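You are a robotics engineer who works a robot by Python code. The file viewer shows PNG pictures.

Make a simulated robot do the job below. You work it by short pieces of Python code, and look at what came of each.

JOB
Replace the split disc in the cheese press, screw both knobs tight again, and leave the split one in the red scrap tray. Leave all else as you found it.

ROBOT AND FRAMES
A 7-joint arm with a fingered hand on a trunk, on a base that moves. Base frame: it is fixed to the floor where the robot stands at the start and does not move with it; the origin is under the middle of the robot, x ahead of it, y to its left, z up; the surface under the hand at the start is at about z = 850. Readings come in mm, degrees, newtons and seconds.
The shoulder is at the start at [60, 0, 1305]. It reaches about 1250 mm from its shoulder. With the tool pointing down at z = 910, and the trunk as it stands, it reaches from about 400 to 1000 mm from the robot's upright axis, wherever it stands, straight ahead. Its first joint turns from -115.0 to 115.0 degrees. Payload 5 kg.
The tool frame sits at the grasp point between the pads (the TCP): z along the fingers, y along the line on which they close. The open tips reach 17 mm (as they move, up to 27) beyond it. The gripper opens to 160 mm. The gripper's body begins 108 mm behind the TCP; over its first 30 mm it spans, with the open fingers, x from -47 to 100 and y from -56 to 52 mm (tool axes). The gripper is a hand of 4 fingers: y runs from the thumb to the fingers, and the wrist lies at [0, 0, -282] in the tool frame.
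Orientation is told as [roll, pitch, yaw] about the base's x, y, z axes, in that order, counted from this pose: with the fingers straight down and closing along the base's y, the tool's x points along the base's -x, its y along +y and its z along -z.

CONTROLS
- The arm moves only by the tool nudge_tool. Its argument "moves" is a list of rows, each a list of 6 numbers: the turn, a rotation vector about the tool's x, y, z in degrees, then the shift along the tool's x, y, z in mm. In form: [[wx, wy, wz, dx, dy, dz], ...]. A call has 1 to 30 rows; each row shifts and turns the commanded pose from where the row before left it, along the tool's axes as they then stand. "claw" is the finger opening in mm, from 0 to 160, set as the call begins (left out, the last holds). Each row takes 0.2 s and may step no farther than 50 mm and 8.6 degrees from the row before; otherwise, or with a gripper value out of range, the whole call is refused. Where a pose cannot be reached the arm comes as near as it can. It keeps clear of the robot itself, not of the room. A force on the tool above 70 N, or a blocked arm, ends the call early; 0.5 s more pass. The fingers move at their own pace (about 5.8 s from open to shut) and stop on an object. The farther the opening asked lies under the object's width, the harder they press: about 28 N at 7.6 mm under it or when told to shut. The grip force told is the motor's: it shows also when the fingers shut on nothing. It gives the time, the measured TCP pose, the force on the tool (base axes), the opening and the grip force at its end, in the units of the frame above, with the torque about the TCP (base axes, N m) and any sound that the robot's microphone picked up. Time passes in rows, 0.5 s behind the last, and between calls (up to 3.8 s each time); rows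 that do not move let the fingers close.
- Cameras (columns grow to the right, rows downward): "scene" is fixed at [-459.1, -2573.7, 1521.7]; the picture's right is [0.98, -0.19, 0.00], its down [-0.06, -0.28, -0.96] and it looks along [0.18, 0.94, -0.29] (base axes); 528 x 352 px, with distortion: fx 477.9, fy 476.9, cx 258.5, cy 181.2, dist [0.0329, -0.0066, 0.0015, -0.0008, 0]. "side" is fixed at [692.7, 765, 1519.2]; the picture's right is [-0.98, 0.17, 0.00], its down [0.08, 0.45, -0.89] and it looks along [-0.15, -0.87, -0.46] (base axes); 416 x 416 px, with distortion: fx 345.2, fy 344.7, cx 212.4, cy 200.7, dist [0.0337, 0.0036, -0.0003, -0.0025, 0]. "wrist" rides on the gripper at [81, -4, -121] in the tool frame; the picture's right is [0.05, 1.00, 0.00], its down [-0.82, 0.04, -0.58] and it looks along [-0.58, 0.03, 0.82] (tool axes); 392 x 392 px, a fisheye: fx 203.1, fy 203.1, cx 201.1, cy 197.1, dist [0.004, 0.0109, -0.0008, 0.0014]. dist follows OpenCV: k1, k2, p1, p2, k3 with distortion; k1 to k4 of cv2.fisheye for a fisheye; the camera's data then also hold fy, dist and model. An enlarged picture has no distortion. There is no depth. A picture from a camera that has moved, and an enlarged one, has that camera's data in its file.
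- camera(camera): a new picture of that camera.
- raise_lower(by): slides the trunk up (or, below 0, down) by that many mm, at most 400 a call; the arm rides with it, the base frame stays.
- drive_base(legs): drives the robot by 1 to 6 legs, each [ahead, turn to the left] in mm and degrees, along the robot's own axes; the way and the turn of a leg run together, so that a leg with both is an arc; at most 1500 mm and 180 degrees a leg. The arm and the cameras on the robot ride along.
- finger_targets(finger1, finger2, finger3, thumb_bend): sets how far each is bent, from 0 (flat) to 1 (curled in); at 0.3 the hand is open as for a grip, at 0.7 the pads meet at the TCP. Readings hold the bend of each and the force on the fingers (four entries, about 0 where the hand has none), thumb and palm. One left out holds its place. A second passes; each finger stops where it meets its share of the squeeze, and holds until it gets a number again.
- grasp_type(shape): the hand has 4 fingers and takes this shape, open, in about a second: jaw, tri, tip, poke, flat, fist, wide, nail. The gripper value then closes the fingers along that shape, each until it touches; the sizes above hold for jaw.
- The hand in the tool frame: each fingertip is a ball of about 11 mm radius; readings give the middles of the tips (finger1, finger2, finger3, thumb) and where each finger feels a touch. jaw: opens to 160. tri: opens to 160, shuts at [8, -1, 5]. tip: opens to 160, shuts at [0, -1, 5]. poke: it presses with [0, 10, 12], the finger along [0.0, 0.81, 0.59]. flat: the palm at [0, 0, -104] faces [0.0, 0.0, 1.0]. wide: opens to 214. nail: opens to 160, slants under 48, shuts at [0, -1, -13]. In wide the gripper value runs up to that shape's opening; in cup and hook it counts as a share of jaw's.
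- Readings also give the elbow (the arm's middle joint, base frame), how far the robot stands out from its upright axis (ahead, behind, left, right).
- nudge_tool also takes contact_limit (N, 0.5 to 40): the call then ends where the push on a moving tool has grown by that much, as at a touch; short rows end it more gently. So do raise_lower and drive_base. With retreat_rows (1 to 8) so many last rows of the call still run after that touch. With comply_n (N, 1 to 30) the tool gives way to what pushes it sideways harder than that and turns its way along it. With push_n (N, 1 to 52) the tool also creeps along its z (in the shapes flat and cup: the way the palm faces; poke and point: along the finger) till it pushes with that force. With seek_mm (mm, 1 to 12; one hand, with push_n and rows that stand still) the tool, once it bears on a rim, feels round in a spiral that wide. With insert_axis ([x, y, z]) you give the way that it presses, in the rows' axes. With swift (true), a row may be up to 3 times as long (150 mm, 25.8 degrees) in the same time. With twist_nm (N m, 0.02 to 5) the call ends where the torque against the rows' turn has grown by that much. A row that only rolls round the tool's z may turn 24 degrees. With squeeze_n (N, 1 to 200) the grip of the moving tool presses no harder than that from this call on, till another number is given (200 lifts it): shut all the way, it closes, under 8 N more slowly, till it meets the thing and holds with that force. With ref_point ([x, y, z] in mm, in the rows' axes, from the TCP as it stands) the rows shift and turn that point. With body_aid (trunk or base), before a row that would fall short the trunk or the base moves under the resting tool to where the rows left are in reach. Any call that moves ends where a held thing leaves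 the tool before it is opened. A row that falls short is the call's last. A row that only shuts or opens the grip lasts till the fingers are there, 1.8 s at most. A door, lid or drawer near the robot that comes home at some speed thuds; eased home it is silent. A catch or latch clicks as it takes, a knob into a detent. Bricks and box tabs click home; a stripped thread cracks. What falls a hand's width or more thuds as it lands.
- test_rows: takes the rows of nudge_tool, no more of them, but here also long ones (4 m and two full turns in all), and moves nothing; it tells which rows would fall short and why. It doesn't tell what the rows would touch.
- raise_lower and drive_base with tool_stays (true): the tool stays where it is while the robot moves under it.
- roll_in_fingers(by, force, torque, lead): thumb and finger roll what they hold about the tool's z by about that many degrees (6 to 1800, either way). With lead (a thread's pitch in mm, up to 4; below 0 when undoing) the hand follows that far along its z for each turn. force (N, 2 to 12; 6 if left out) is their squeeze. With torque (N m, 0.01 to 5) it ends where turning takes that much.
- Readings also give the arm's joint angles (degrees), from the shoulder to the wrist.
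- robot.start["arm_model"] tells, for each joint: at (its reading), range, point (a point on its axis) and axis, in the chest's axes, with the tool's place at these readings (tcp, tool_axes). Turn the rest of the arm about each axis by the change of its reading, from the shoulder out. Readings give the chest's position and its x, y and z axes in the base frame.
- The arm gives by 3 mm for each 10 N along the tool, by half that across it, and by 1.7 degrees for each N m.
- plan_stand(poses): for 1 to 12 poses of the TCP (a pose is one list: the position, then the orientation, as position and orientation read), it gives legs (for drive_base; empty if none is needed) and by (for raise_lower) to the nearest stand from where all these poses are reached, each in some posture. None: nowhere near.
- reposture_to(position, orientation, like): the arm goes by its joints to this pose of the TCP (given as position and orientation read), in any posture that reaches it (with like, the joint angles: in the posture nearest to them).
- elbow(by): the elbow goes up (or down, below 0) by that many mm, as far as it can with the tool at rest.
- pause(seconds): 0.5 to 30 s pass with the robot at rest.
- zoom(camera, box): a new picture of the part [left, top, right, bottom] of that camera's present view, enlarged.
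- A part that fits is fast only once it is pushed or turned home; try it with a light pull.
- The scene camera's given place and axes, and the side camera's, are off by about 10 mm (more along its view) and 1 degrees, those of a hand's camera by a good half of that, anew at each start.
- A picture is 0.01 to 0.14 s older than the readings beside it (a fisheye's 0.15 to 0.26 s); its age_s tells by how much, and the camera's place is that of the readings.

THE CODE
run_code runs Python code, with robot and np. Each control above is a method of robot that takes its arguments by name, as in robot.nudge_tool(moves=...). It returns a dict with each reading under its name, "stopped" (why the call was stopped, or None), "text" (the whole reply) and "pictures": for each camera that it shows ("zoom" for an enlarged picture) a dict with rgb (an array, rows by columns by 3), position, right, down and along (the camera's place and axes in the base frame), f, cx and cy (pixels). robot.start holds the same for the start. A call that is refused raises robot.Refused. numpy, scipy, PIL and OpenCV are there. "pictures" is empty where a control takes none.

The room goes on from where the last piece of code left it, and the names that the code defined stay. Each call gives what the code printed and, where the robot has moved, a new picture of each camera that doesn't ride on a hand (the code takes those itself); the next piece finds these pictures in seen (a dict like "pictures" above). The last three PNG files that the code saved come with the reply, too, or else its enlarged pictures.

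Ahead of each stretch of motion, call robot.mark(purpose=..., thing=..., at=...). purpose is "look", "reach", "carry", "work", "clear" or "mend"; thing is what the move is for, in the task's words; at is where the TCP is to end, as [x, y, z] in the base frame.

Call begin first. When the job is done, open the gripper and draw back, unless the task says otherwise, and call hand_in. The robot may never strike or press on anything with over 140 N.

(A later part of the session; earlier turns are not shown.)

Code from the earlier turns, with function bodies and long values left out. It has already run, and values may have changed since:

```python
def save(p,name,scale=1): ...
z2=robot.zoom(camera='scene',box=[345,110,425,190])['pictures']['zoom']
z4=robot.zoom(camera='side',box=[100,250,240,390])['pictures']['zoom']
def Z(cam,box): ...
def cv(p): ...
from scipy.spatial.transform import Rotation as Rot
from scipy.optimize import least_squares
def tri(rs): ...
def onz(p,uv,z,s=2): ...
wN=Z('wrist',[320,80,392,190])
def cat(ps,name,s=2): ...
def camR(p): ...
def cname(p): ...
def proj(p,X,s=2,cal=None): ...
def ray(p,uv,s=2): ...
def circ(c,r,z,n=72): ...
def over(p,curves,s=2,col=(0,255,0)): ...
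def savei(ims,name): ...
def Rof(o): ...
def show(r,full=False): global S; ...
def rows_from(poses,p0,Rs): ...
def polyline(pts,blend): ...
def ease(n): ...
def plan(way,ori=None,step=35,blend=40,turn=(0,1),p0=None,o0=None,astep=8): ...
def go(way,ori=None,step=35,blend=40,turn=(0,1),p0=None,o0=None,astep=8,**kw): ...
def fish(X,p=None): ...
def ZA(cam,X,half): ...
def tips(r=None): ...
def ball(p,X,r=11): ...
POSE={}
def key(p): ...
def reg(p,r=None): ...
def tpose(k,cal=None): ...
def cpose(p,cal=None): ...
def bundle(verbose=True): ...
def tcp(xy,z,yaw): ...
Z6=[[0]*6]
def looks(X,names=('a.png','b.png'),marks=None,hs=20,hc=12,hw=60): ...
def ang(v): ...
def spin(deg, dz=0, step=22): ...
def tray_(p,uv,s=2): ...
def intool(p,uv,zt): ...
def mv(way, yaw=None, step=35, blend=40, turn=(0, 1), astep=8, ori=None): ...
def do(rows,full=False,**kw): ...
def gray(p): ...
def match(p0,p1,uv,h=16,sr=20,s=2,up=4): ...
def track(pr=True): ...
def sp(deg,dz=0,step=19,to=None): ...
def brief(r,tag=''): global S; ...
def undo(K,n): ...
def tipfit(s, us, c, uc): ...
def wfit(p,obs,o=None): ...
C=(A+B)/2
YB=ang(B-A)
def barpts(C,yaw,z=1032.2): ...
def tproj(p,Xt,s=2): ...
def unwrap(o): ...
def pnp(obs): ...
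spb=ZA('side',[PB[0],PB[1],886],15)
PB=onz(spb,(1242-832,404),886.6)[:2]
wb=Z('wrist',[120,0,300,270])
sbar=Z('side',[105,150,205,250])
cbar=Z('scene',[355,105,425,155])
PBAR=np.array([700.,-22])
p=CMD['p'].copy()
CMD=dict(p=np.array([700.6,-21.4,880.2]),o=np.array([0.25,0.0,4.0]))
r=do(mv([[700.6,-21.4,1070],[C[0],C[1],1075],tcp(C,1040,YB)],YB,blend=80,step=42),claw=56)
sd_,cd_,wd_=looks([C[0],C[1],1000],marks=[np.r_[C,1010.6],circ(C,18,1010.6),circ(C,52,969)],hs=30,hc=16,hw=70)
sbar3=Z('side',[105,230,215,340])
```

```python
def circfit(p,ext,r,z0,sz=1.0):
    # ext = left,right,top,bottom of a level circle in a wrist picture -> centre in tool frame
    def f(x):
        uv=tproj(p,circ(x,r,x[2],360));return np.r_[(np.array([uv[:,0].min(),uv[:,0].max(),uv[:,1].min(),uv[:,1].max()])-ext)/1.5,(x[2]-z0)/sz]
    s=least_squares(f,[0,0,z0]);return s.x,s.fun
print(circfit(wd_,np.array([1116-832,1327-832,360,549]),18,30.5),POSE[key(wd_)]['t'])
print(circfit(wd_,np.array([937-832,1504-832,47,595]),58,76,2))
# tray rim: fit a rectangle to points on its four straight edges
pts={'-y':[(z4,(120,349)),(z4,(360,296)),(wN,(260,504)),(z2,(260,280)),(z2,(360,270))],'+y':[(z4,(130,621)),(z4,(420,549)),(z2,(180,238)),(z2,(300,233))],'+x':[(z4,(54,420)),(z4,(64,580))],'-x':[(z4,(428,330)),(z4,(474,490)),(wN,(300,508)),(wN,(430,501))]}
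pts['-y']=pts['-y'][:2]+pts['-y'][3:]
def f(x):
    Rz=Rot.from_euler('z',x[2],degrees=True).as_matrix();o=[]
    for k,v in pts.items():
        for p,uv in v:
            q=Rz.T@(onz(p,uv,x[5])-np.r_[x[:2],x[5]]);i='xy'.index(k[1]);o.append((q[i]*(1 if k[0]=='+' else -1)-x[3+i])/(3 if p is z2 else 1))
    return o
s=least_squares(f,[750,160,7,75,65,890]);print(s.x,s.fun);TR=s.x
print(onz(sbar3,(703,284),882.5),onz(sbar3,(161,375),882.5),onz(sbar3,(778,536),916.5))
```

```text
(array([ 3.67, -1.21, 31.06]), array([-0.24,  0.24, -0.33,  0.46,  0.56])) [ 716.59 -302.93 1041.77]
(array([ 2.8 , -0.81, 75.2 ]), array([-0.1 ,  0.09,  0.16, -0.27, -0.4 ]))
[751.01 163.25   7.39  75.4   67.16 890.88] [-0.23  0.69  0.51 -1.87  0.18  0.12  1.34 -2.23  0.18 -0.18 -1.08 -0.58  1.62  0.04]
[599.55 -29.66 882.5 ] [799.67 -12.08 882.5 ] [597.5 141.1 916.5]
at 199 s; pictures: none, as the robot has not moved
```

```python
o=np.array([-0.25,-0.1,4.55]);CMD=dict(p=np.r_[C,1010.6]-Rof(o)@np.array([3.4,-1.2,31.0]),o=o)
do(mv([tcp(C,1000,YB)],YB,step=14),claw=48)
r=do(Z6*3,claw=25,squeeze_n=20,full=True)
wd1=Z('wrist',[135,90,275,230])
robot.mark(purpose='carry',thing='split disc',at=[TR[0],TR[1],908])
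p=CMD['p'].copy()
if r['finger_gap']>29: r=do(mv([p+[0,0,25]],step=6),contact_limit=8)
sd_,cd_,wd_=looks([C[0],C[1],1000],marks=[],hs=35,hc=20,hw=70)
```

```text
{'time': 200.6, 'stopped': None, 'position': [709.0, -303.3, 999.8], 'orientation': [-0.3, -0.1, 4.5], 'contact_force': [-0.6, -0.2, 0.3], 'wrist_torque': [-0.02, 0.02, 0.0], 'finger_gap': 47.2, 'grip_force': 0.1, 'finger forces': [0.0, 0.0, 0.0, 0.0, 0.1, 0.1]} j7 -102.6
time: 202.5
position: [709.5, -305.4, 1000.4]
orientation: [-0.3, -0.1, 4.5]
contact_force: [-1.2, -2.7, 0.7]
mean force: [-0.15, -0.95, 0.75]
wrist_torque: [0.04, 0.02, -0.03]
finger_gap: 26.5
grip_force: 8.4
shape: jaw
bend: [0.67, 0.61, 0.68, 0.63]
finger forces: [0.0, 5.9, 0.0, 0.0, 8.2, 0.0]
fingertips: [[29.7, 18.2, 5.1], [0.3, 27.9, 6.7], [-30.2, 17.2, 5.1], [0.1, -25.3, 4.7]]
touch: [-, [-1.4, 19.7, 7.7], -, [-2.9, -15.5, 4.0]]
joint angles: [38.6, 48.6, 19.3, 94.2, -22.5, 40.8, -102.7]
elbow: [383.0, -240.4, 1601.2]
joints allow a turn about the tool's z of: [340.0, -100.0]
trunk travel left (down, up): [-660.0, 330.0]
robot x, y, heading: [-0.8, 2.0, -0.3]
stands out: [769.0, 310.0, 350.0, 386.0]
chest position: [0.2, -0.7, 1304.1]
chest axes: [[1.0, -0.0001, 0.0], [0.0001, 1.0, 0.0002], [0.0, -0.0002, 1.0]]
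at 203 s; pictures: scene, side, a.png, b.png
```

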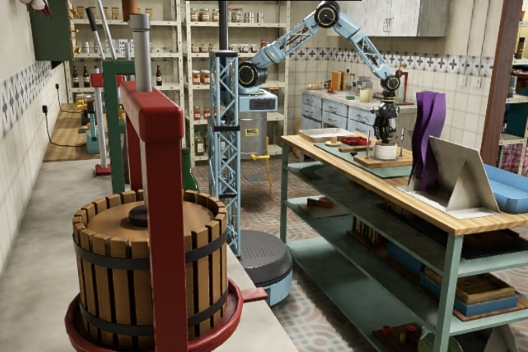

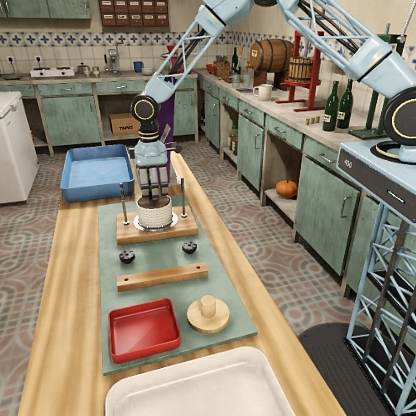

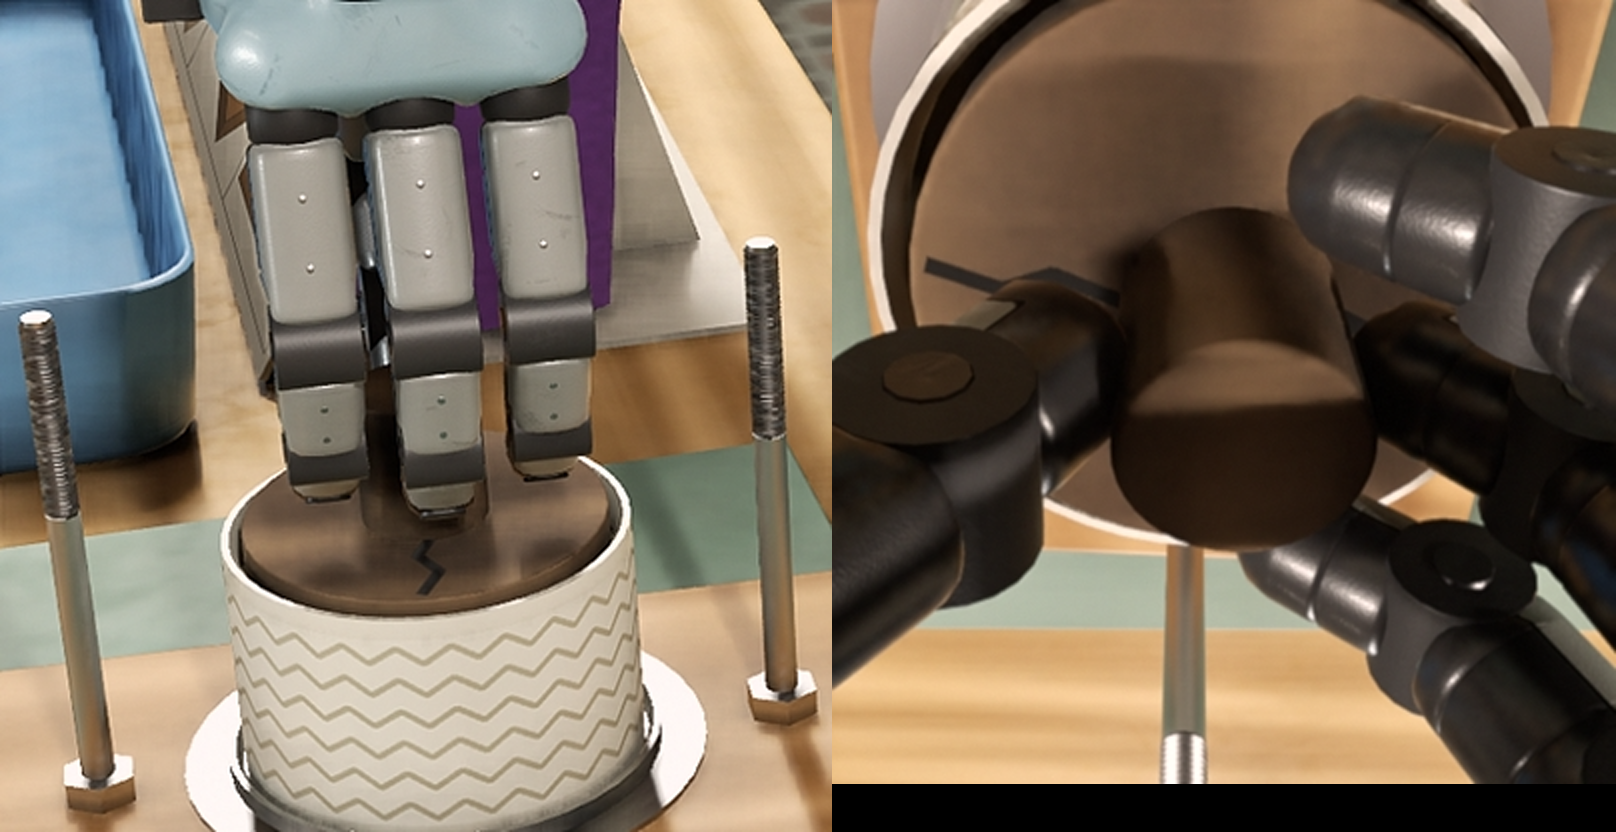

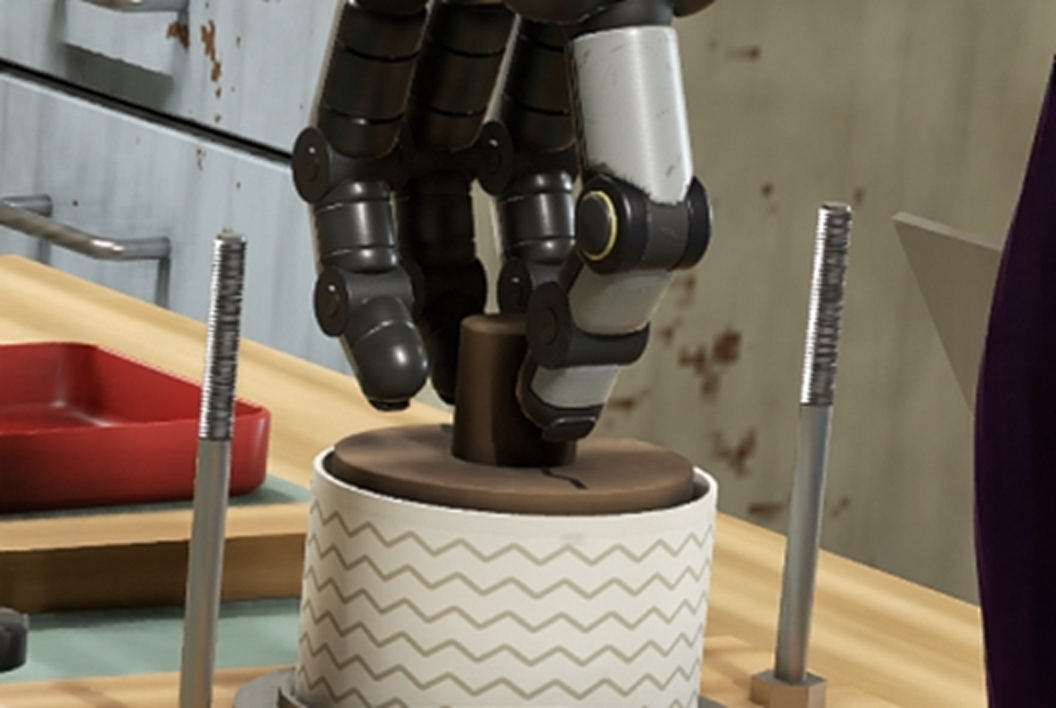

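```python
p=CMD['p'].copy()
r=do(mv([p+[0,-1.2,6],p+[0,-1.2,28]],step=6,blend=3),contact_limit=8,full=True)
sd_,cd_,wd_=looks([C[0],C[1],1000],marks=[],hs=35,hc=20,hw=70)
```

```text
time: 204.6
position: [712.1, -306.7, 1027.5]
orientation: [-0.3, -0.1, 4.5]
contact_force: [0.6, -1.1, -2.1]
wrist_torque: [0.02, 0.04, -0.02]
finger_gap: 27.4
grip_force: 7.6
shape: jaw
bend: [0.65, 0.62, 0.66, 0.63]
finger forces: [0.1, 4.9, 0.0, 0.0, 4.9, 0.0]
fingertips: [[30.0, 21.9, 4.6], [0.1, 27.4, 7.8], [-30.2, 19.0, 5.6], [-0.4, -27.4, 3.8]]
touch: [-, [-1.4, 18.3, 6.5], -, [-2.1, -16.4, 3.7]]
joint angles: [39.1, 46.7, 20.1, 94.0, -21.8, 43.0, -103.3]
elbow: [372.6, -233.9, 1619.3]
joints allow a turn about the tool's z of: [330.0, -90.0]
trunk travel left (down, up): [-660.0, 330.0]
robot x, y, heading: [-0.8, 2.0, -0.3]
stands out: [771.0, 310.0, 350.0, 387.0]
chest position: [0.5, -0.6, 1304.1]
chest axes: [[1.0, 0.0, -0.0002], [0.0, 1.0, 0.0001], [0.0002, -0.0001, 1.0]]
at 205 s; pictures: scene, side, a.png, b.png
```

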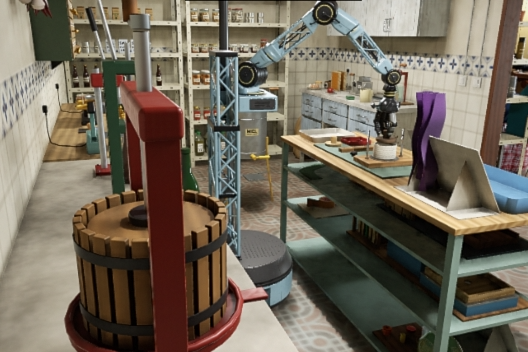

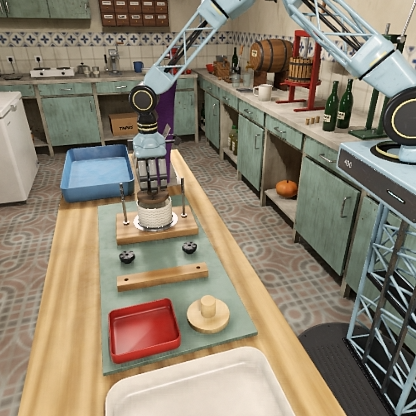

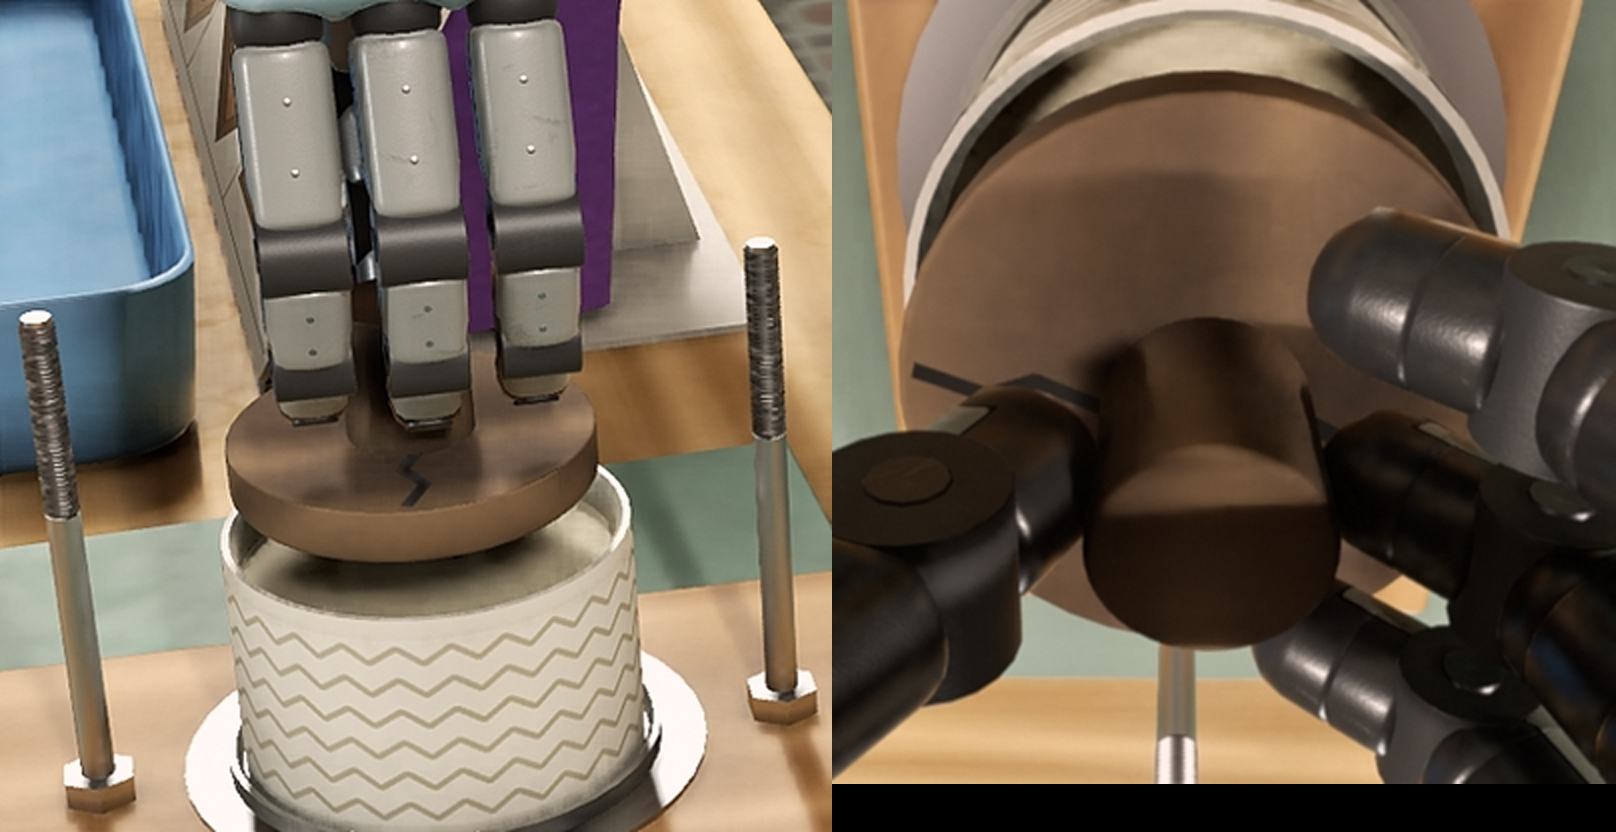

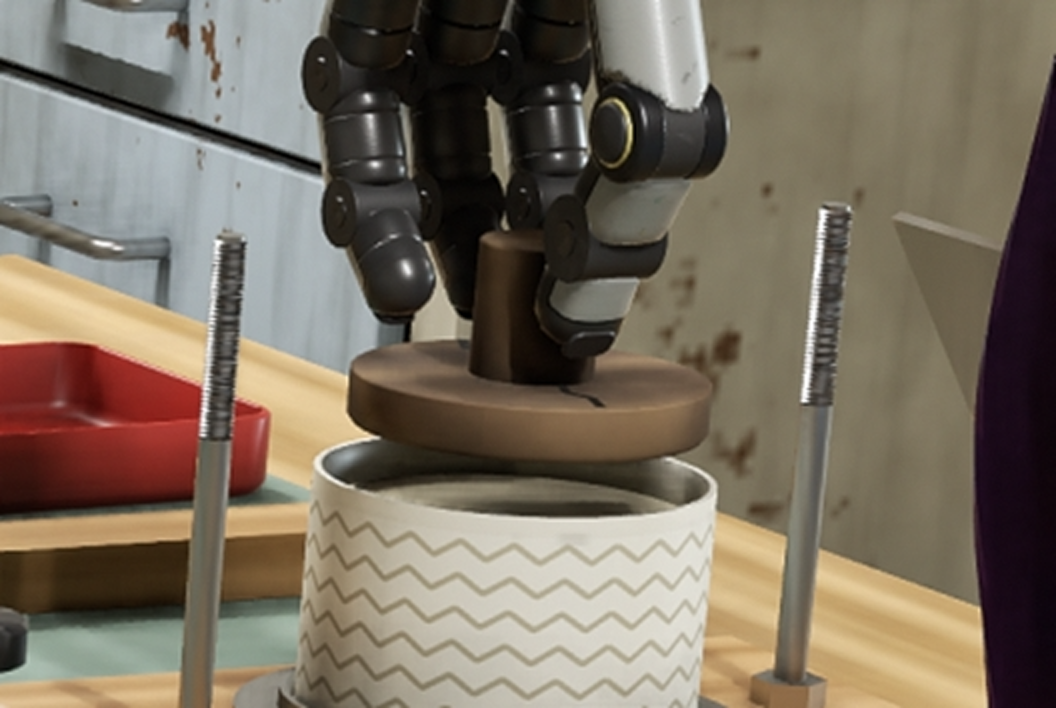

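```python
CMD['p']=np.array([711.8,-306.2,1027.8]);p=CMD['p'].copy()
T2=np.array([TR[0]-2,TR[1]-1])
r=do(mv([p+[0,0,22],[T2[0],T2[1],1020],tcp(T2,916,7)],7,blend=70,step=34),claw=21)
r=do([[0,0,0,0,0,2.5]]*8,contact_limit=3,full=True)
st,ct,wt=looks([TR[0],TR[1],880],marks=[],hs=55,hc=22,hw=100)
```

```text
{'time': 209.1, 'stopped': None, 'position': [748.4, 164.3, 914.8], 'orientation': [0.2, -0.1, 6.9], 'contact_force': [-0.5, 0.3, -0.2], 'wrist_torque': [0.0, -0.03, 0.03], 'finger_gap': 22.9, 'grip_force': 6.5, 'finger forces': [0.1, 6.2, 0.0, 0.0, 6.1, 0.1]} j7 -65.0
time: 210.4
position: [748.9, 165.6, 913.5]
orientation: [0.2, -0.2, 6.9]
contact_force: [-0.6, 0.1, -0.6]
wrist_torque: [0.01, 0.01, -0.03]
finger_gap: 22.9
grip_force: 7.6
shape: jaw
bend: [0.66, 0.61, 0.67, 0.64]
finger forces: [0.0, 6.9, 0.0, 0.0, 6.7, 0.0]
fingertips: [[30.1, 19.1, 5.4], [0.5, 27.0, 6.8], [-29.6, 18.8, 5.5], [-0.4, -26.4, 4.8]]
touch: [-, [-1.7, 18.6, 7.3], -, [-2.1, -15.9, 4.8]]
joint angles: [-1.9, 55.2, 16.3, 94.5, -24.4, 33.6, -64.9]
elbow: [491.8, 26.4, 1555.4]
joints allow a turn about the tool's z of: [300.0, -130.0]
trunk travel left (down, up): [-660.0, 330.0]
robot x, y, heading: [-0.8, 2.0, -0.3]
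stands out: [817.0, 310.0, 350.0, 350.0]
chest position: [0.4, -0.3, 1304.1]
chest axes: [[1.0, 0.0, -0.0002], [0.0, 1.0, -0.0001], [0.0002, 0.0001, 1.0]]
stopped in row 4: the force on the tool changed by as much as was asked; the commanded pose now lies on the row's line, as far along as the tool got
at 210 s; pictures: scene, side, a.png, b.png
```

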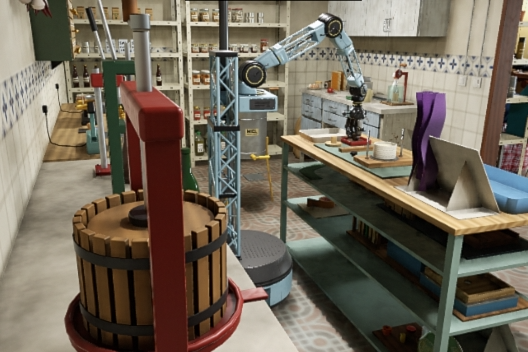

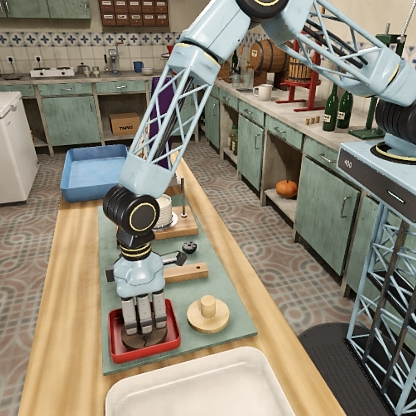

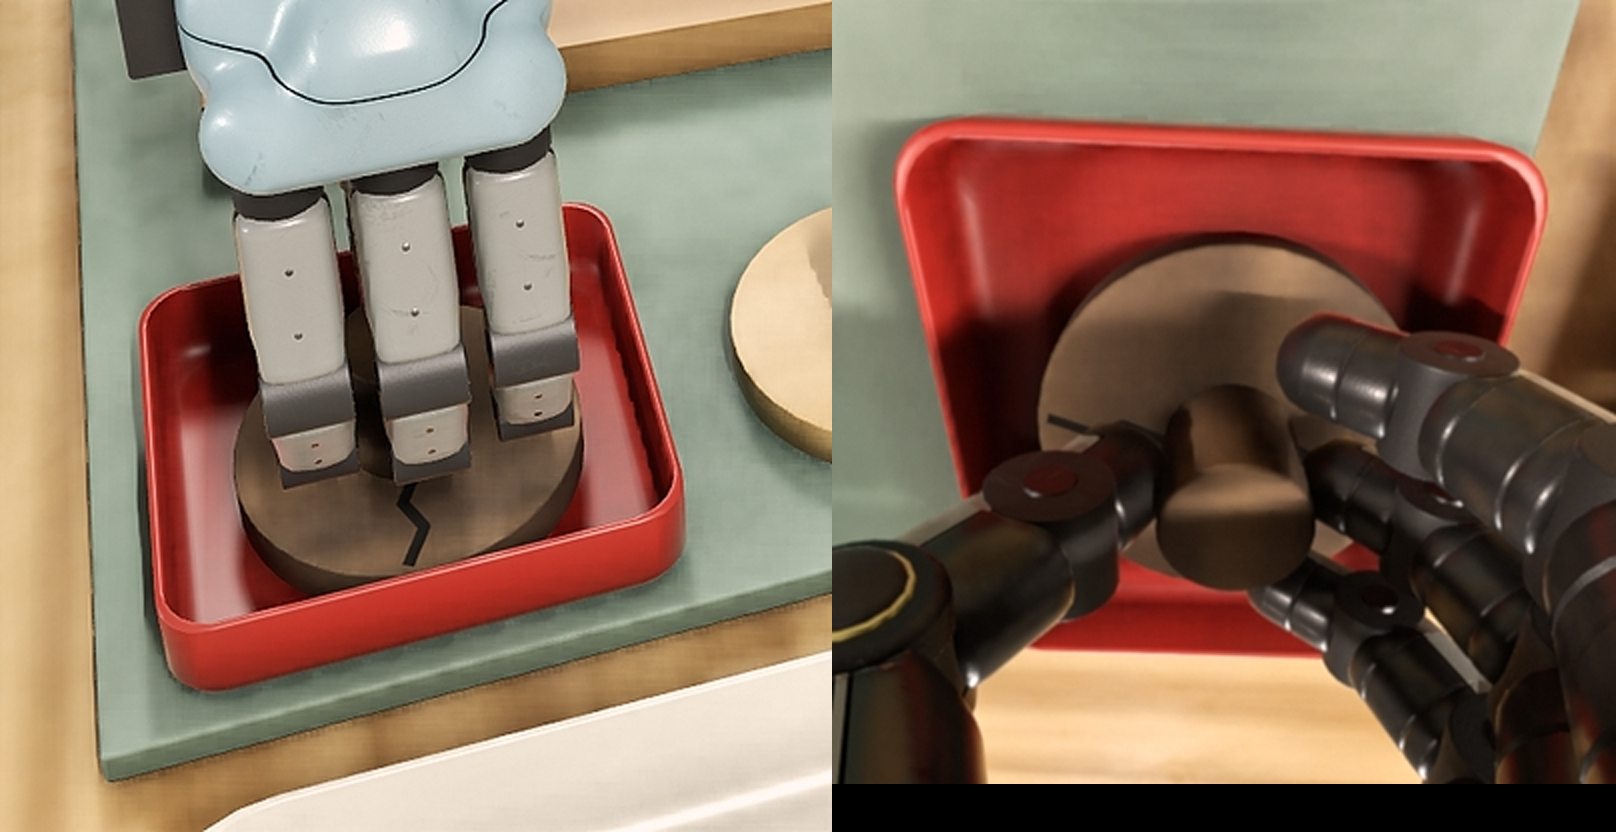

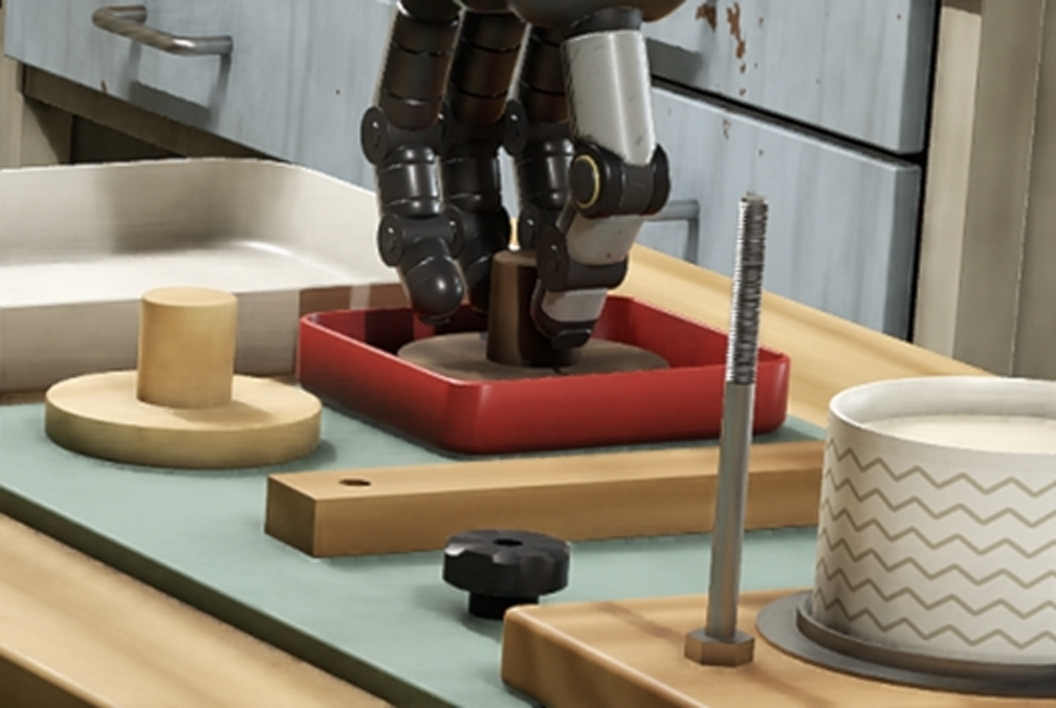

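```python
CMD=dict(p=np.array([748.7,164.8,913.3]),o=np.array([0.2,-0.15,6.9]))
do(mv([CMD['p']+[0,0,-2.0]]))
robot.mark(purpose='clear',thing='split disc',at=[748.7,164.8,960])
do(Z6,claw=54)
N=np.array([597.4,141.2])
robot.mark(purpose='reach',thing='new disc',at=[N[0],N[1],906])
r=do(mv([[748.7,164.8,978],[N[0],N[1],978],tcp(N,940,YB)],YB,blend=32,step=28),claw=56)
sn,cn,wn=looks([N[0],N[1],905],marks=[np.r_[N,916.5],circ(N,18,916.5),circ(N,52,875)],hs=35,hc=16,hw=70)
```

```text
{'time': 210.8, 'stopped': None, 'position': [748.4, 165.1, 912.2], 'orientation': [0.2, -0.2, 6.9], 'contact_force': [0.0, 0.6, 1.1], 'wrist_torque': [0.0, 0.0, -0.02], 'finger_gap': 22.9, 'grip_force': 7.1, 'finger forces': [0.1, 7.1, 0.1, 0.0, 6.6, 0.0]} j7 -65.0
{'time': 212.3, 'stopped': None, 'position': [749.1, 162.7, 912.2], 'orientation': [0.2, -0.2, 6.9], 'contact_force': [0.6, 0.5, -0.3], 'wrist_torque': [0.02, 0.02, 0.0], 'finger_gap': 53.9, 'grip_force': 0.1, 'finger forces': [0.0, 0.0, 0.1, 0.1, 0.0, 0.1]} j7 -64.9
    {'mean force': [-0.23, 0.03, 0.45]}
{'time': 215.0, 'stopped': None, 'position': [595.6, 141.1, 940.3], 'orientation': [0.1, 0.1, 4.8], 'contact_force': [-0.4, -0.6, -0.6], 'wrist_torque': [0.02, -0.05, -0.01], 'finger_gap': 55.6, 'grip_force': 0.0, 'finger forces': [0.0, 0.0, 0.0, 0.0, 0.0, 0.0]} j7 -57.0
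at 215 s; pictures: scene, side, a.png, b.png
```

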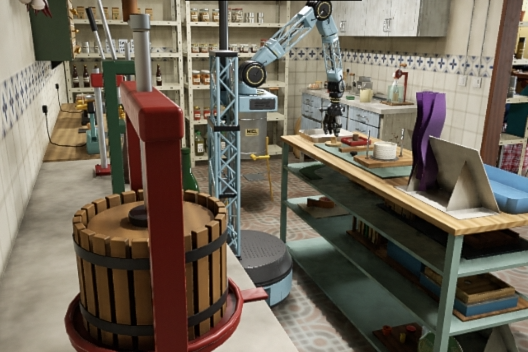

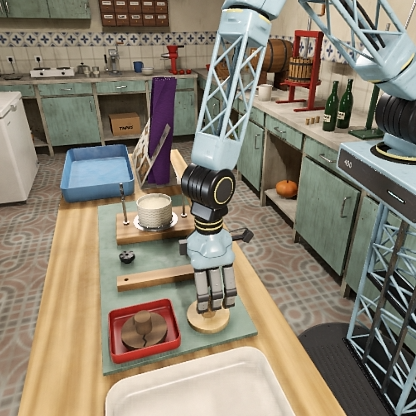

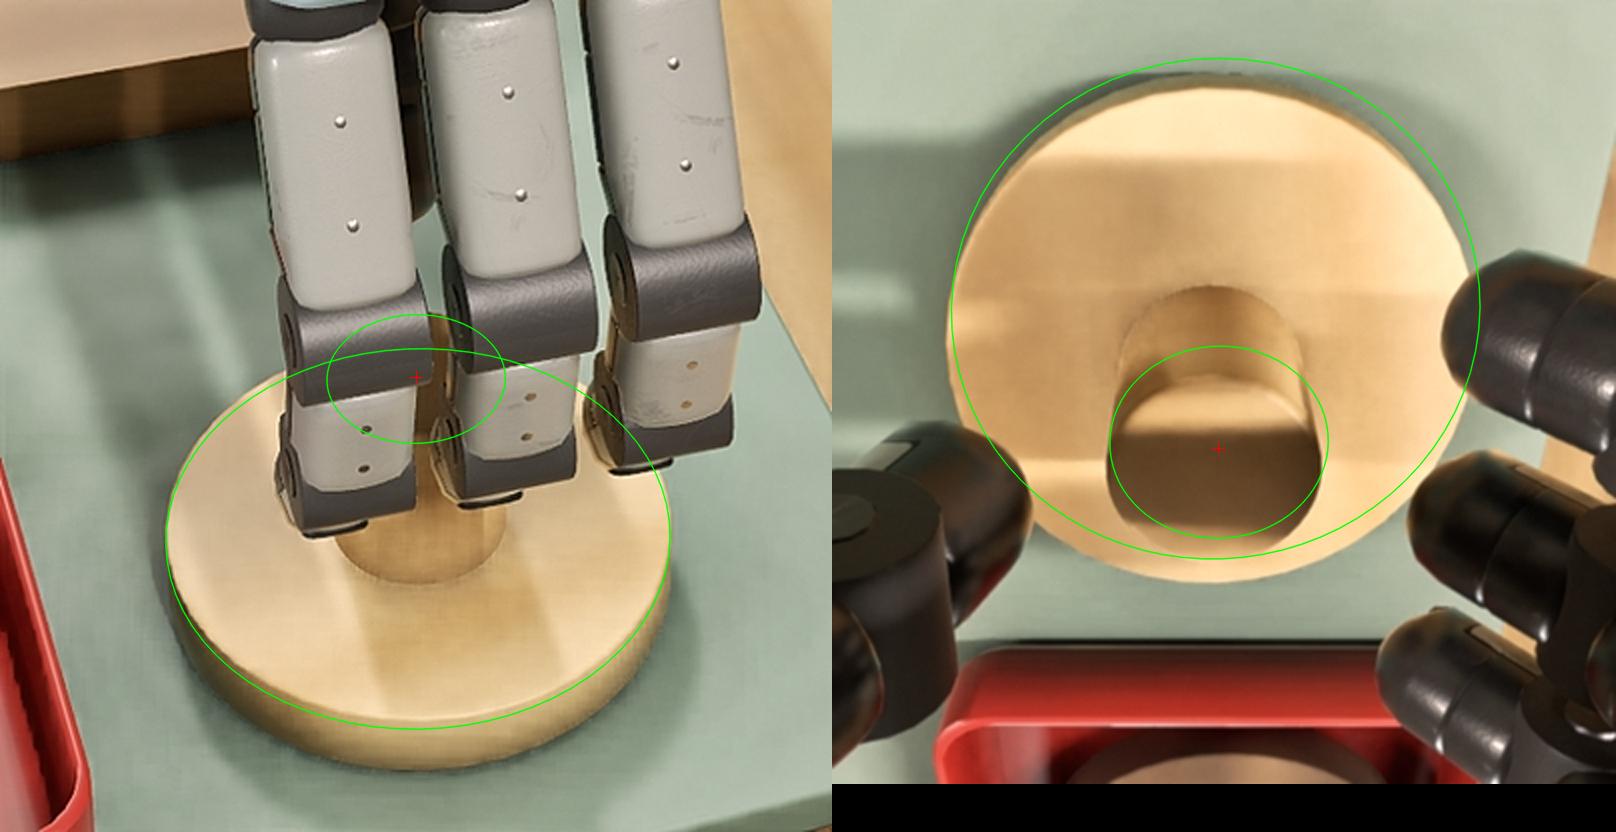

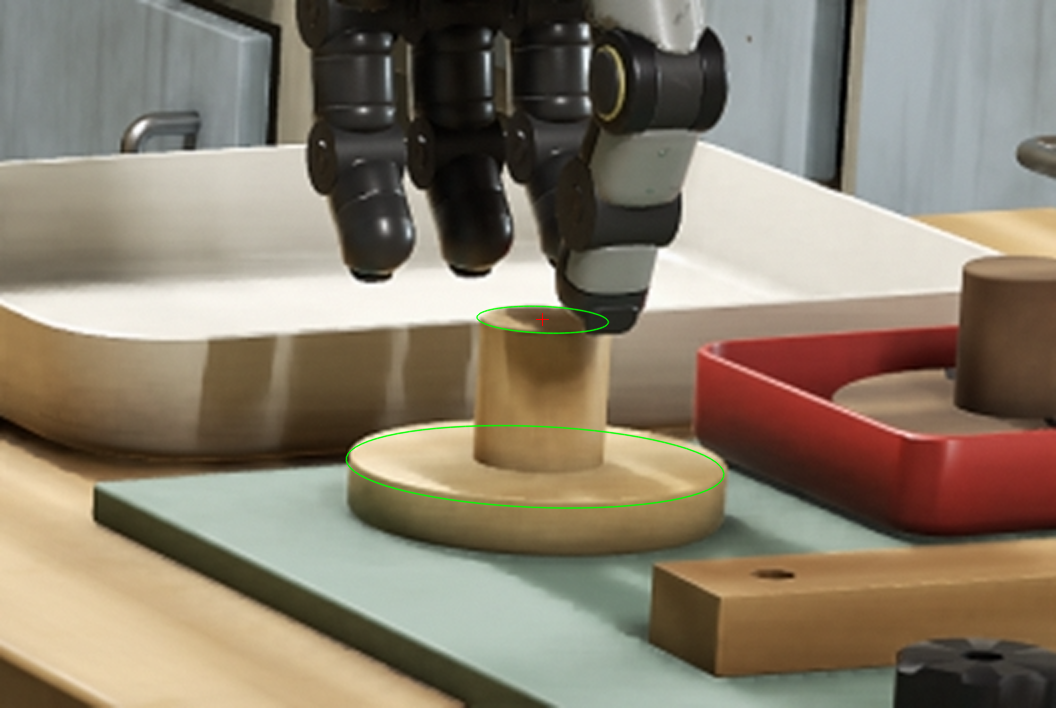

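```python
x1,e1=circfit(wn,np.array([1106-832,1323-832,374,563]),18,23.5);print(x1,e1)
x2,e2=circfit(wn,np.array([947-832,1475-832,86,582]),52,63.5,2);print(x2,e2)
o=np.array([0.1,0.1,4.7]);est=np.r_[N,916.5]-Rof(o)@x1;print(est,CMD)
CMD=dict(p=0.75*est+0.25*CMD['p'],o=o)
do(mv([tcp(N+[0,-0.8],906,YB)],YB,step=12),claw=48)
wn=Z('wrist',[135,90,275,230])
r=do(Z6*3,claw=22,squeeze_n=24,full=True)
sn,cn,wn2=looks([N[0],N[1],905],marks=[np.r_[N,916.5]],hs=35,hc=16,hw=70)
```

```text
[-3.68 -1.05 23.3 ] [-0.17  0.17  0.39 -0.47 -0.2 ]
[-3.79 -1.24 63.38] [-0.69  0.68  0.65 -0.89 -0.06]
[593.69 141.91 939.8 ] {'p': array([597.33, 142.1 , 940.  ]), 'o': array([0.  , 0.  , 4.35])}
{'time': 216.5, 'stopped': None, 'position': [598.5, 140.9, 905.9], 'orientation': [-0.3, 0.2, 4.2], 'contact_force': [-0.3, 0.3, -0.6], 'wrist_torque': [0.0, 0.04, -0.01], 'finger_gap': 46.7, 'grip_force': 0.0, 'finger forces': [0.0, 0.0, 0.1, 0.0, 0.0, 0.1]} j7 -55.3
time: 218.2
position: [597.8, 140.5, 908.0]
orientation: [-0.2, 0.3, 4.2]
contact_force: [-0.5, -1.5, 1.1]
mean force: [-0.01, -0.65, 0.76]
wrist_torque: [0.07, 0.02, 0.03]
finger_gap: 23.9
grip_force: 11.4
shape: jaw
bend: [0.7, 0.6, 0.69, 0.64]
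finger forces: [0.0, 9.2, 0.0, 0.0, 10.3, 0.1]
fingertips: [[30.3, 13.3, 3.8], [-0.1, 29.8, 7.2], [-30.6, 13.8, 3.8], [0.7, -23.1, 3.1]]
touch: [-, [0.3, 22.2, 6.8], -, [-0.6, -13.1, 2.4]]
joint angles: [-5.7, 46.7, 10.7, 118.0, -26.7, 17.8, -55.5]
elbow: [451.1, 47.9, 1616.6]
joints allow a turn about the tool's z of: [310.0, -150.0]
trunk travel left (down, up): [-660.0, 330.0]
robot x, y, heading: [-0.8, 2.0, -0.3]
stands out: [666.0, 310.0, 350.0, 350.0]
chest position: [0.3, -0.4, 1304.2]
chest axes: [[1.0, 0.0, -0.0001], [0.0, 1.0, -0.0001], [0.0001, 0.0001, 1.0]]
at 218 s; pictures: scene, side, a.png, b.png
```

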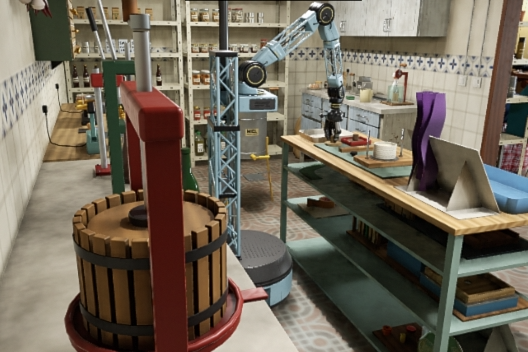

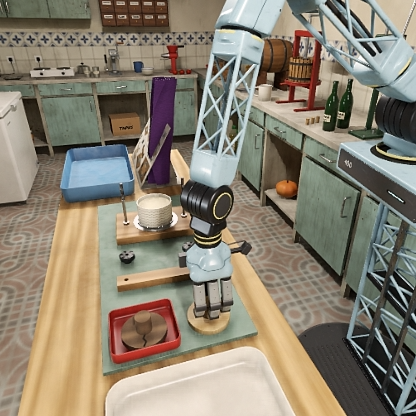

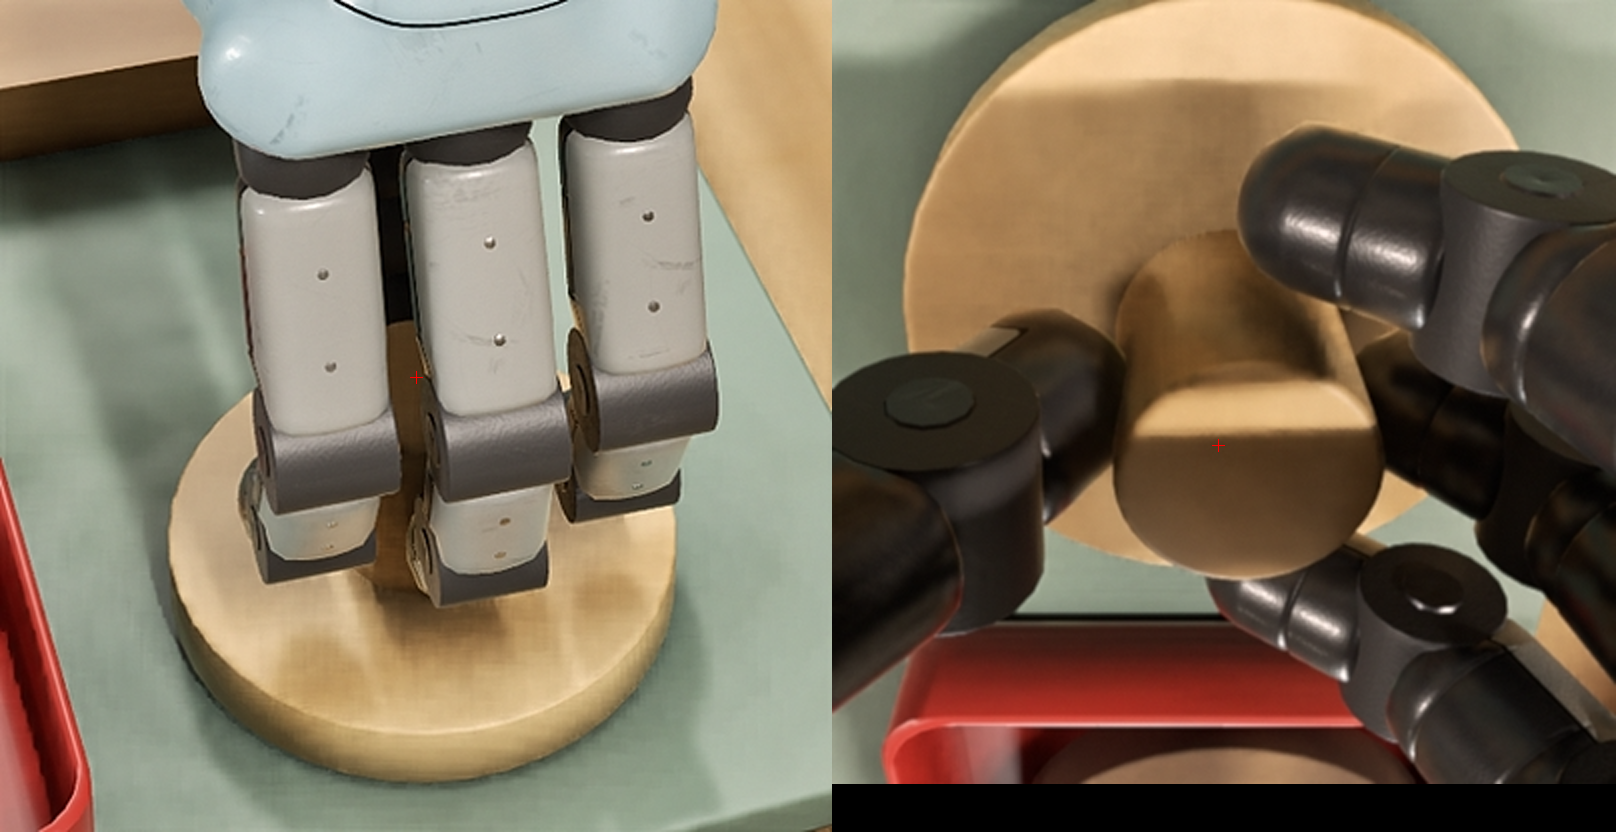

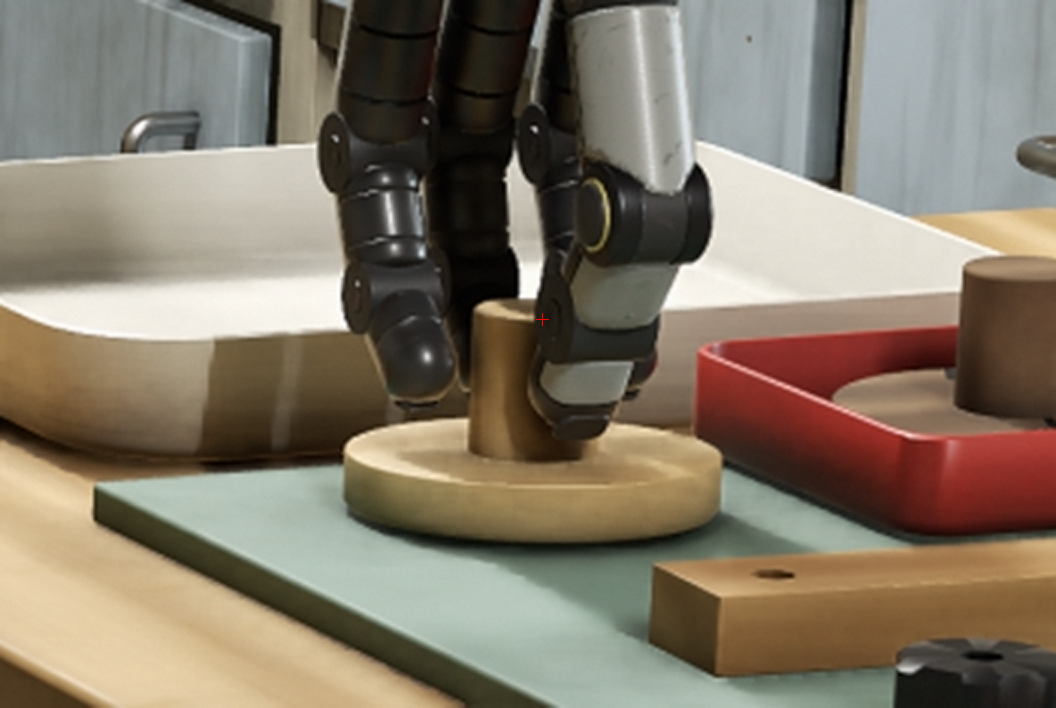

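```python
CMD=dict(p=np.array([597.6,140.6,907.]),o=np.array([-0.2,0.25,4.2]));p=CMD['p'].copy()
robot.mark(purpose='carry',thing='new disc',at=[C[0],C[1],1000])
r=do(mv([p+[0,0,90],[708,-150,1045],[C[0],C[1]-2,1040],[C[0],C[1]-2,1024]],YB,blend=70,step=34),full=True)
sm=ZA('side',[C[0],C[1],975],26);cm=ZA('scene',[C[0],C[1],975],11);wm=Z('wrist',[115,50,295,230])
m=[circ(C,58,966)]
savei([over(sm,m),over(wm,m)],'a.png');savei([over(cm,m)],'b.png')
```

```text
time: 222.5
position: [713.0, -307.4, 1023.9]
orientation: [-0.2, -0.4, 4.3]
contact_force: [0.3, 0.0, -1.5]
wrist_torque: [0.02, -0.02, -0.01]
finger_gap: 24.3
grip_force: 7.5
shape: jaw
bend: [0.67, 0.61, 0.67, 0.64]
finger forces: [0.0, 6.4, 0.0, 0.1, 6.6, 0.0]
fingertips: [[30.5, 17.9, 4.7], [-0.1, 28.6, 7.7], [-30.1, 16.4, 5.4], [0.3, -25.0, 3.2]]
touch: [-, [0.2, 19.9, 7.3], -, [-0.1, -14.5, 3.8]]
joint angles: [39.9, 47.2, 21.2, 93.8, -23.1, 42.9, -102.1]
elbow: [370.0, -243.0, 1617.4]
joints allow a turn about the tool's z of: [330.0, -90.0]
trunk travel left (down, up): [-660.0, 330.0]
robot x, y, heading: [-0.8, 2.0, -0.3]
stands out: [771.0, 310.0, 350.0, 387.0]
chest position: [0.3, -0.7, 1304.2]
chest axes: [[1.0, 0.0, -0.0001], [0.0, 1.0, 0.0002], [0.0001, -0.0002, 1.0]]
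at 223 s; pictures: scene, side, a.png, b.png
```

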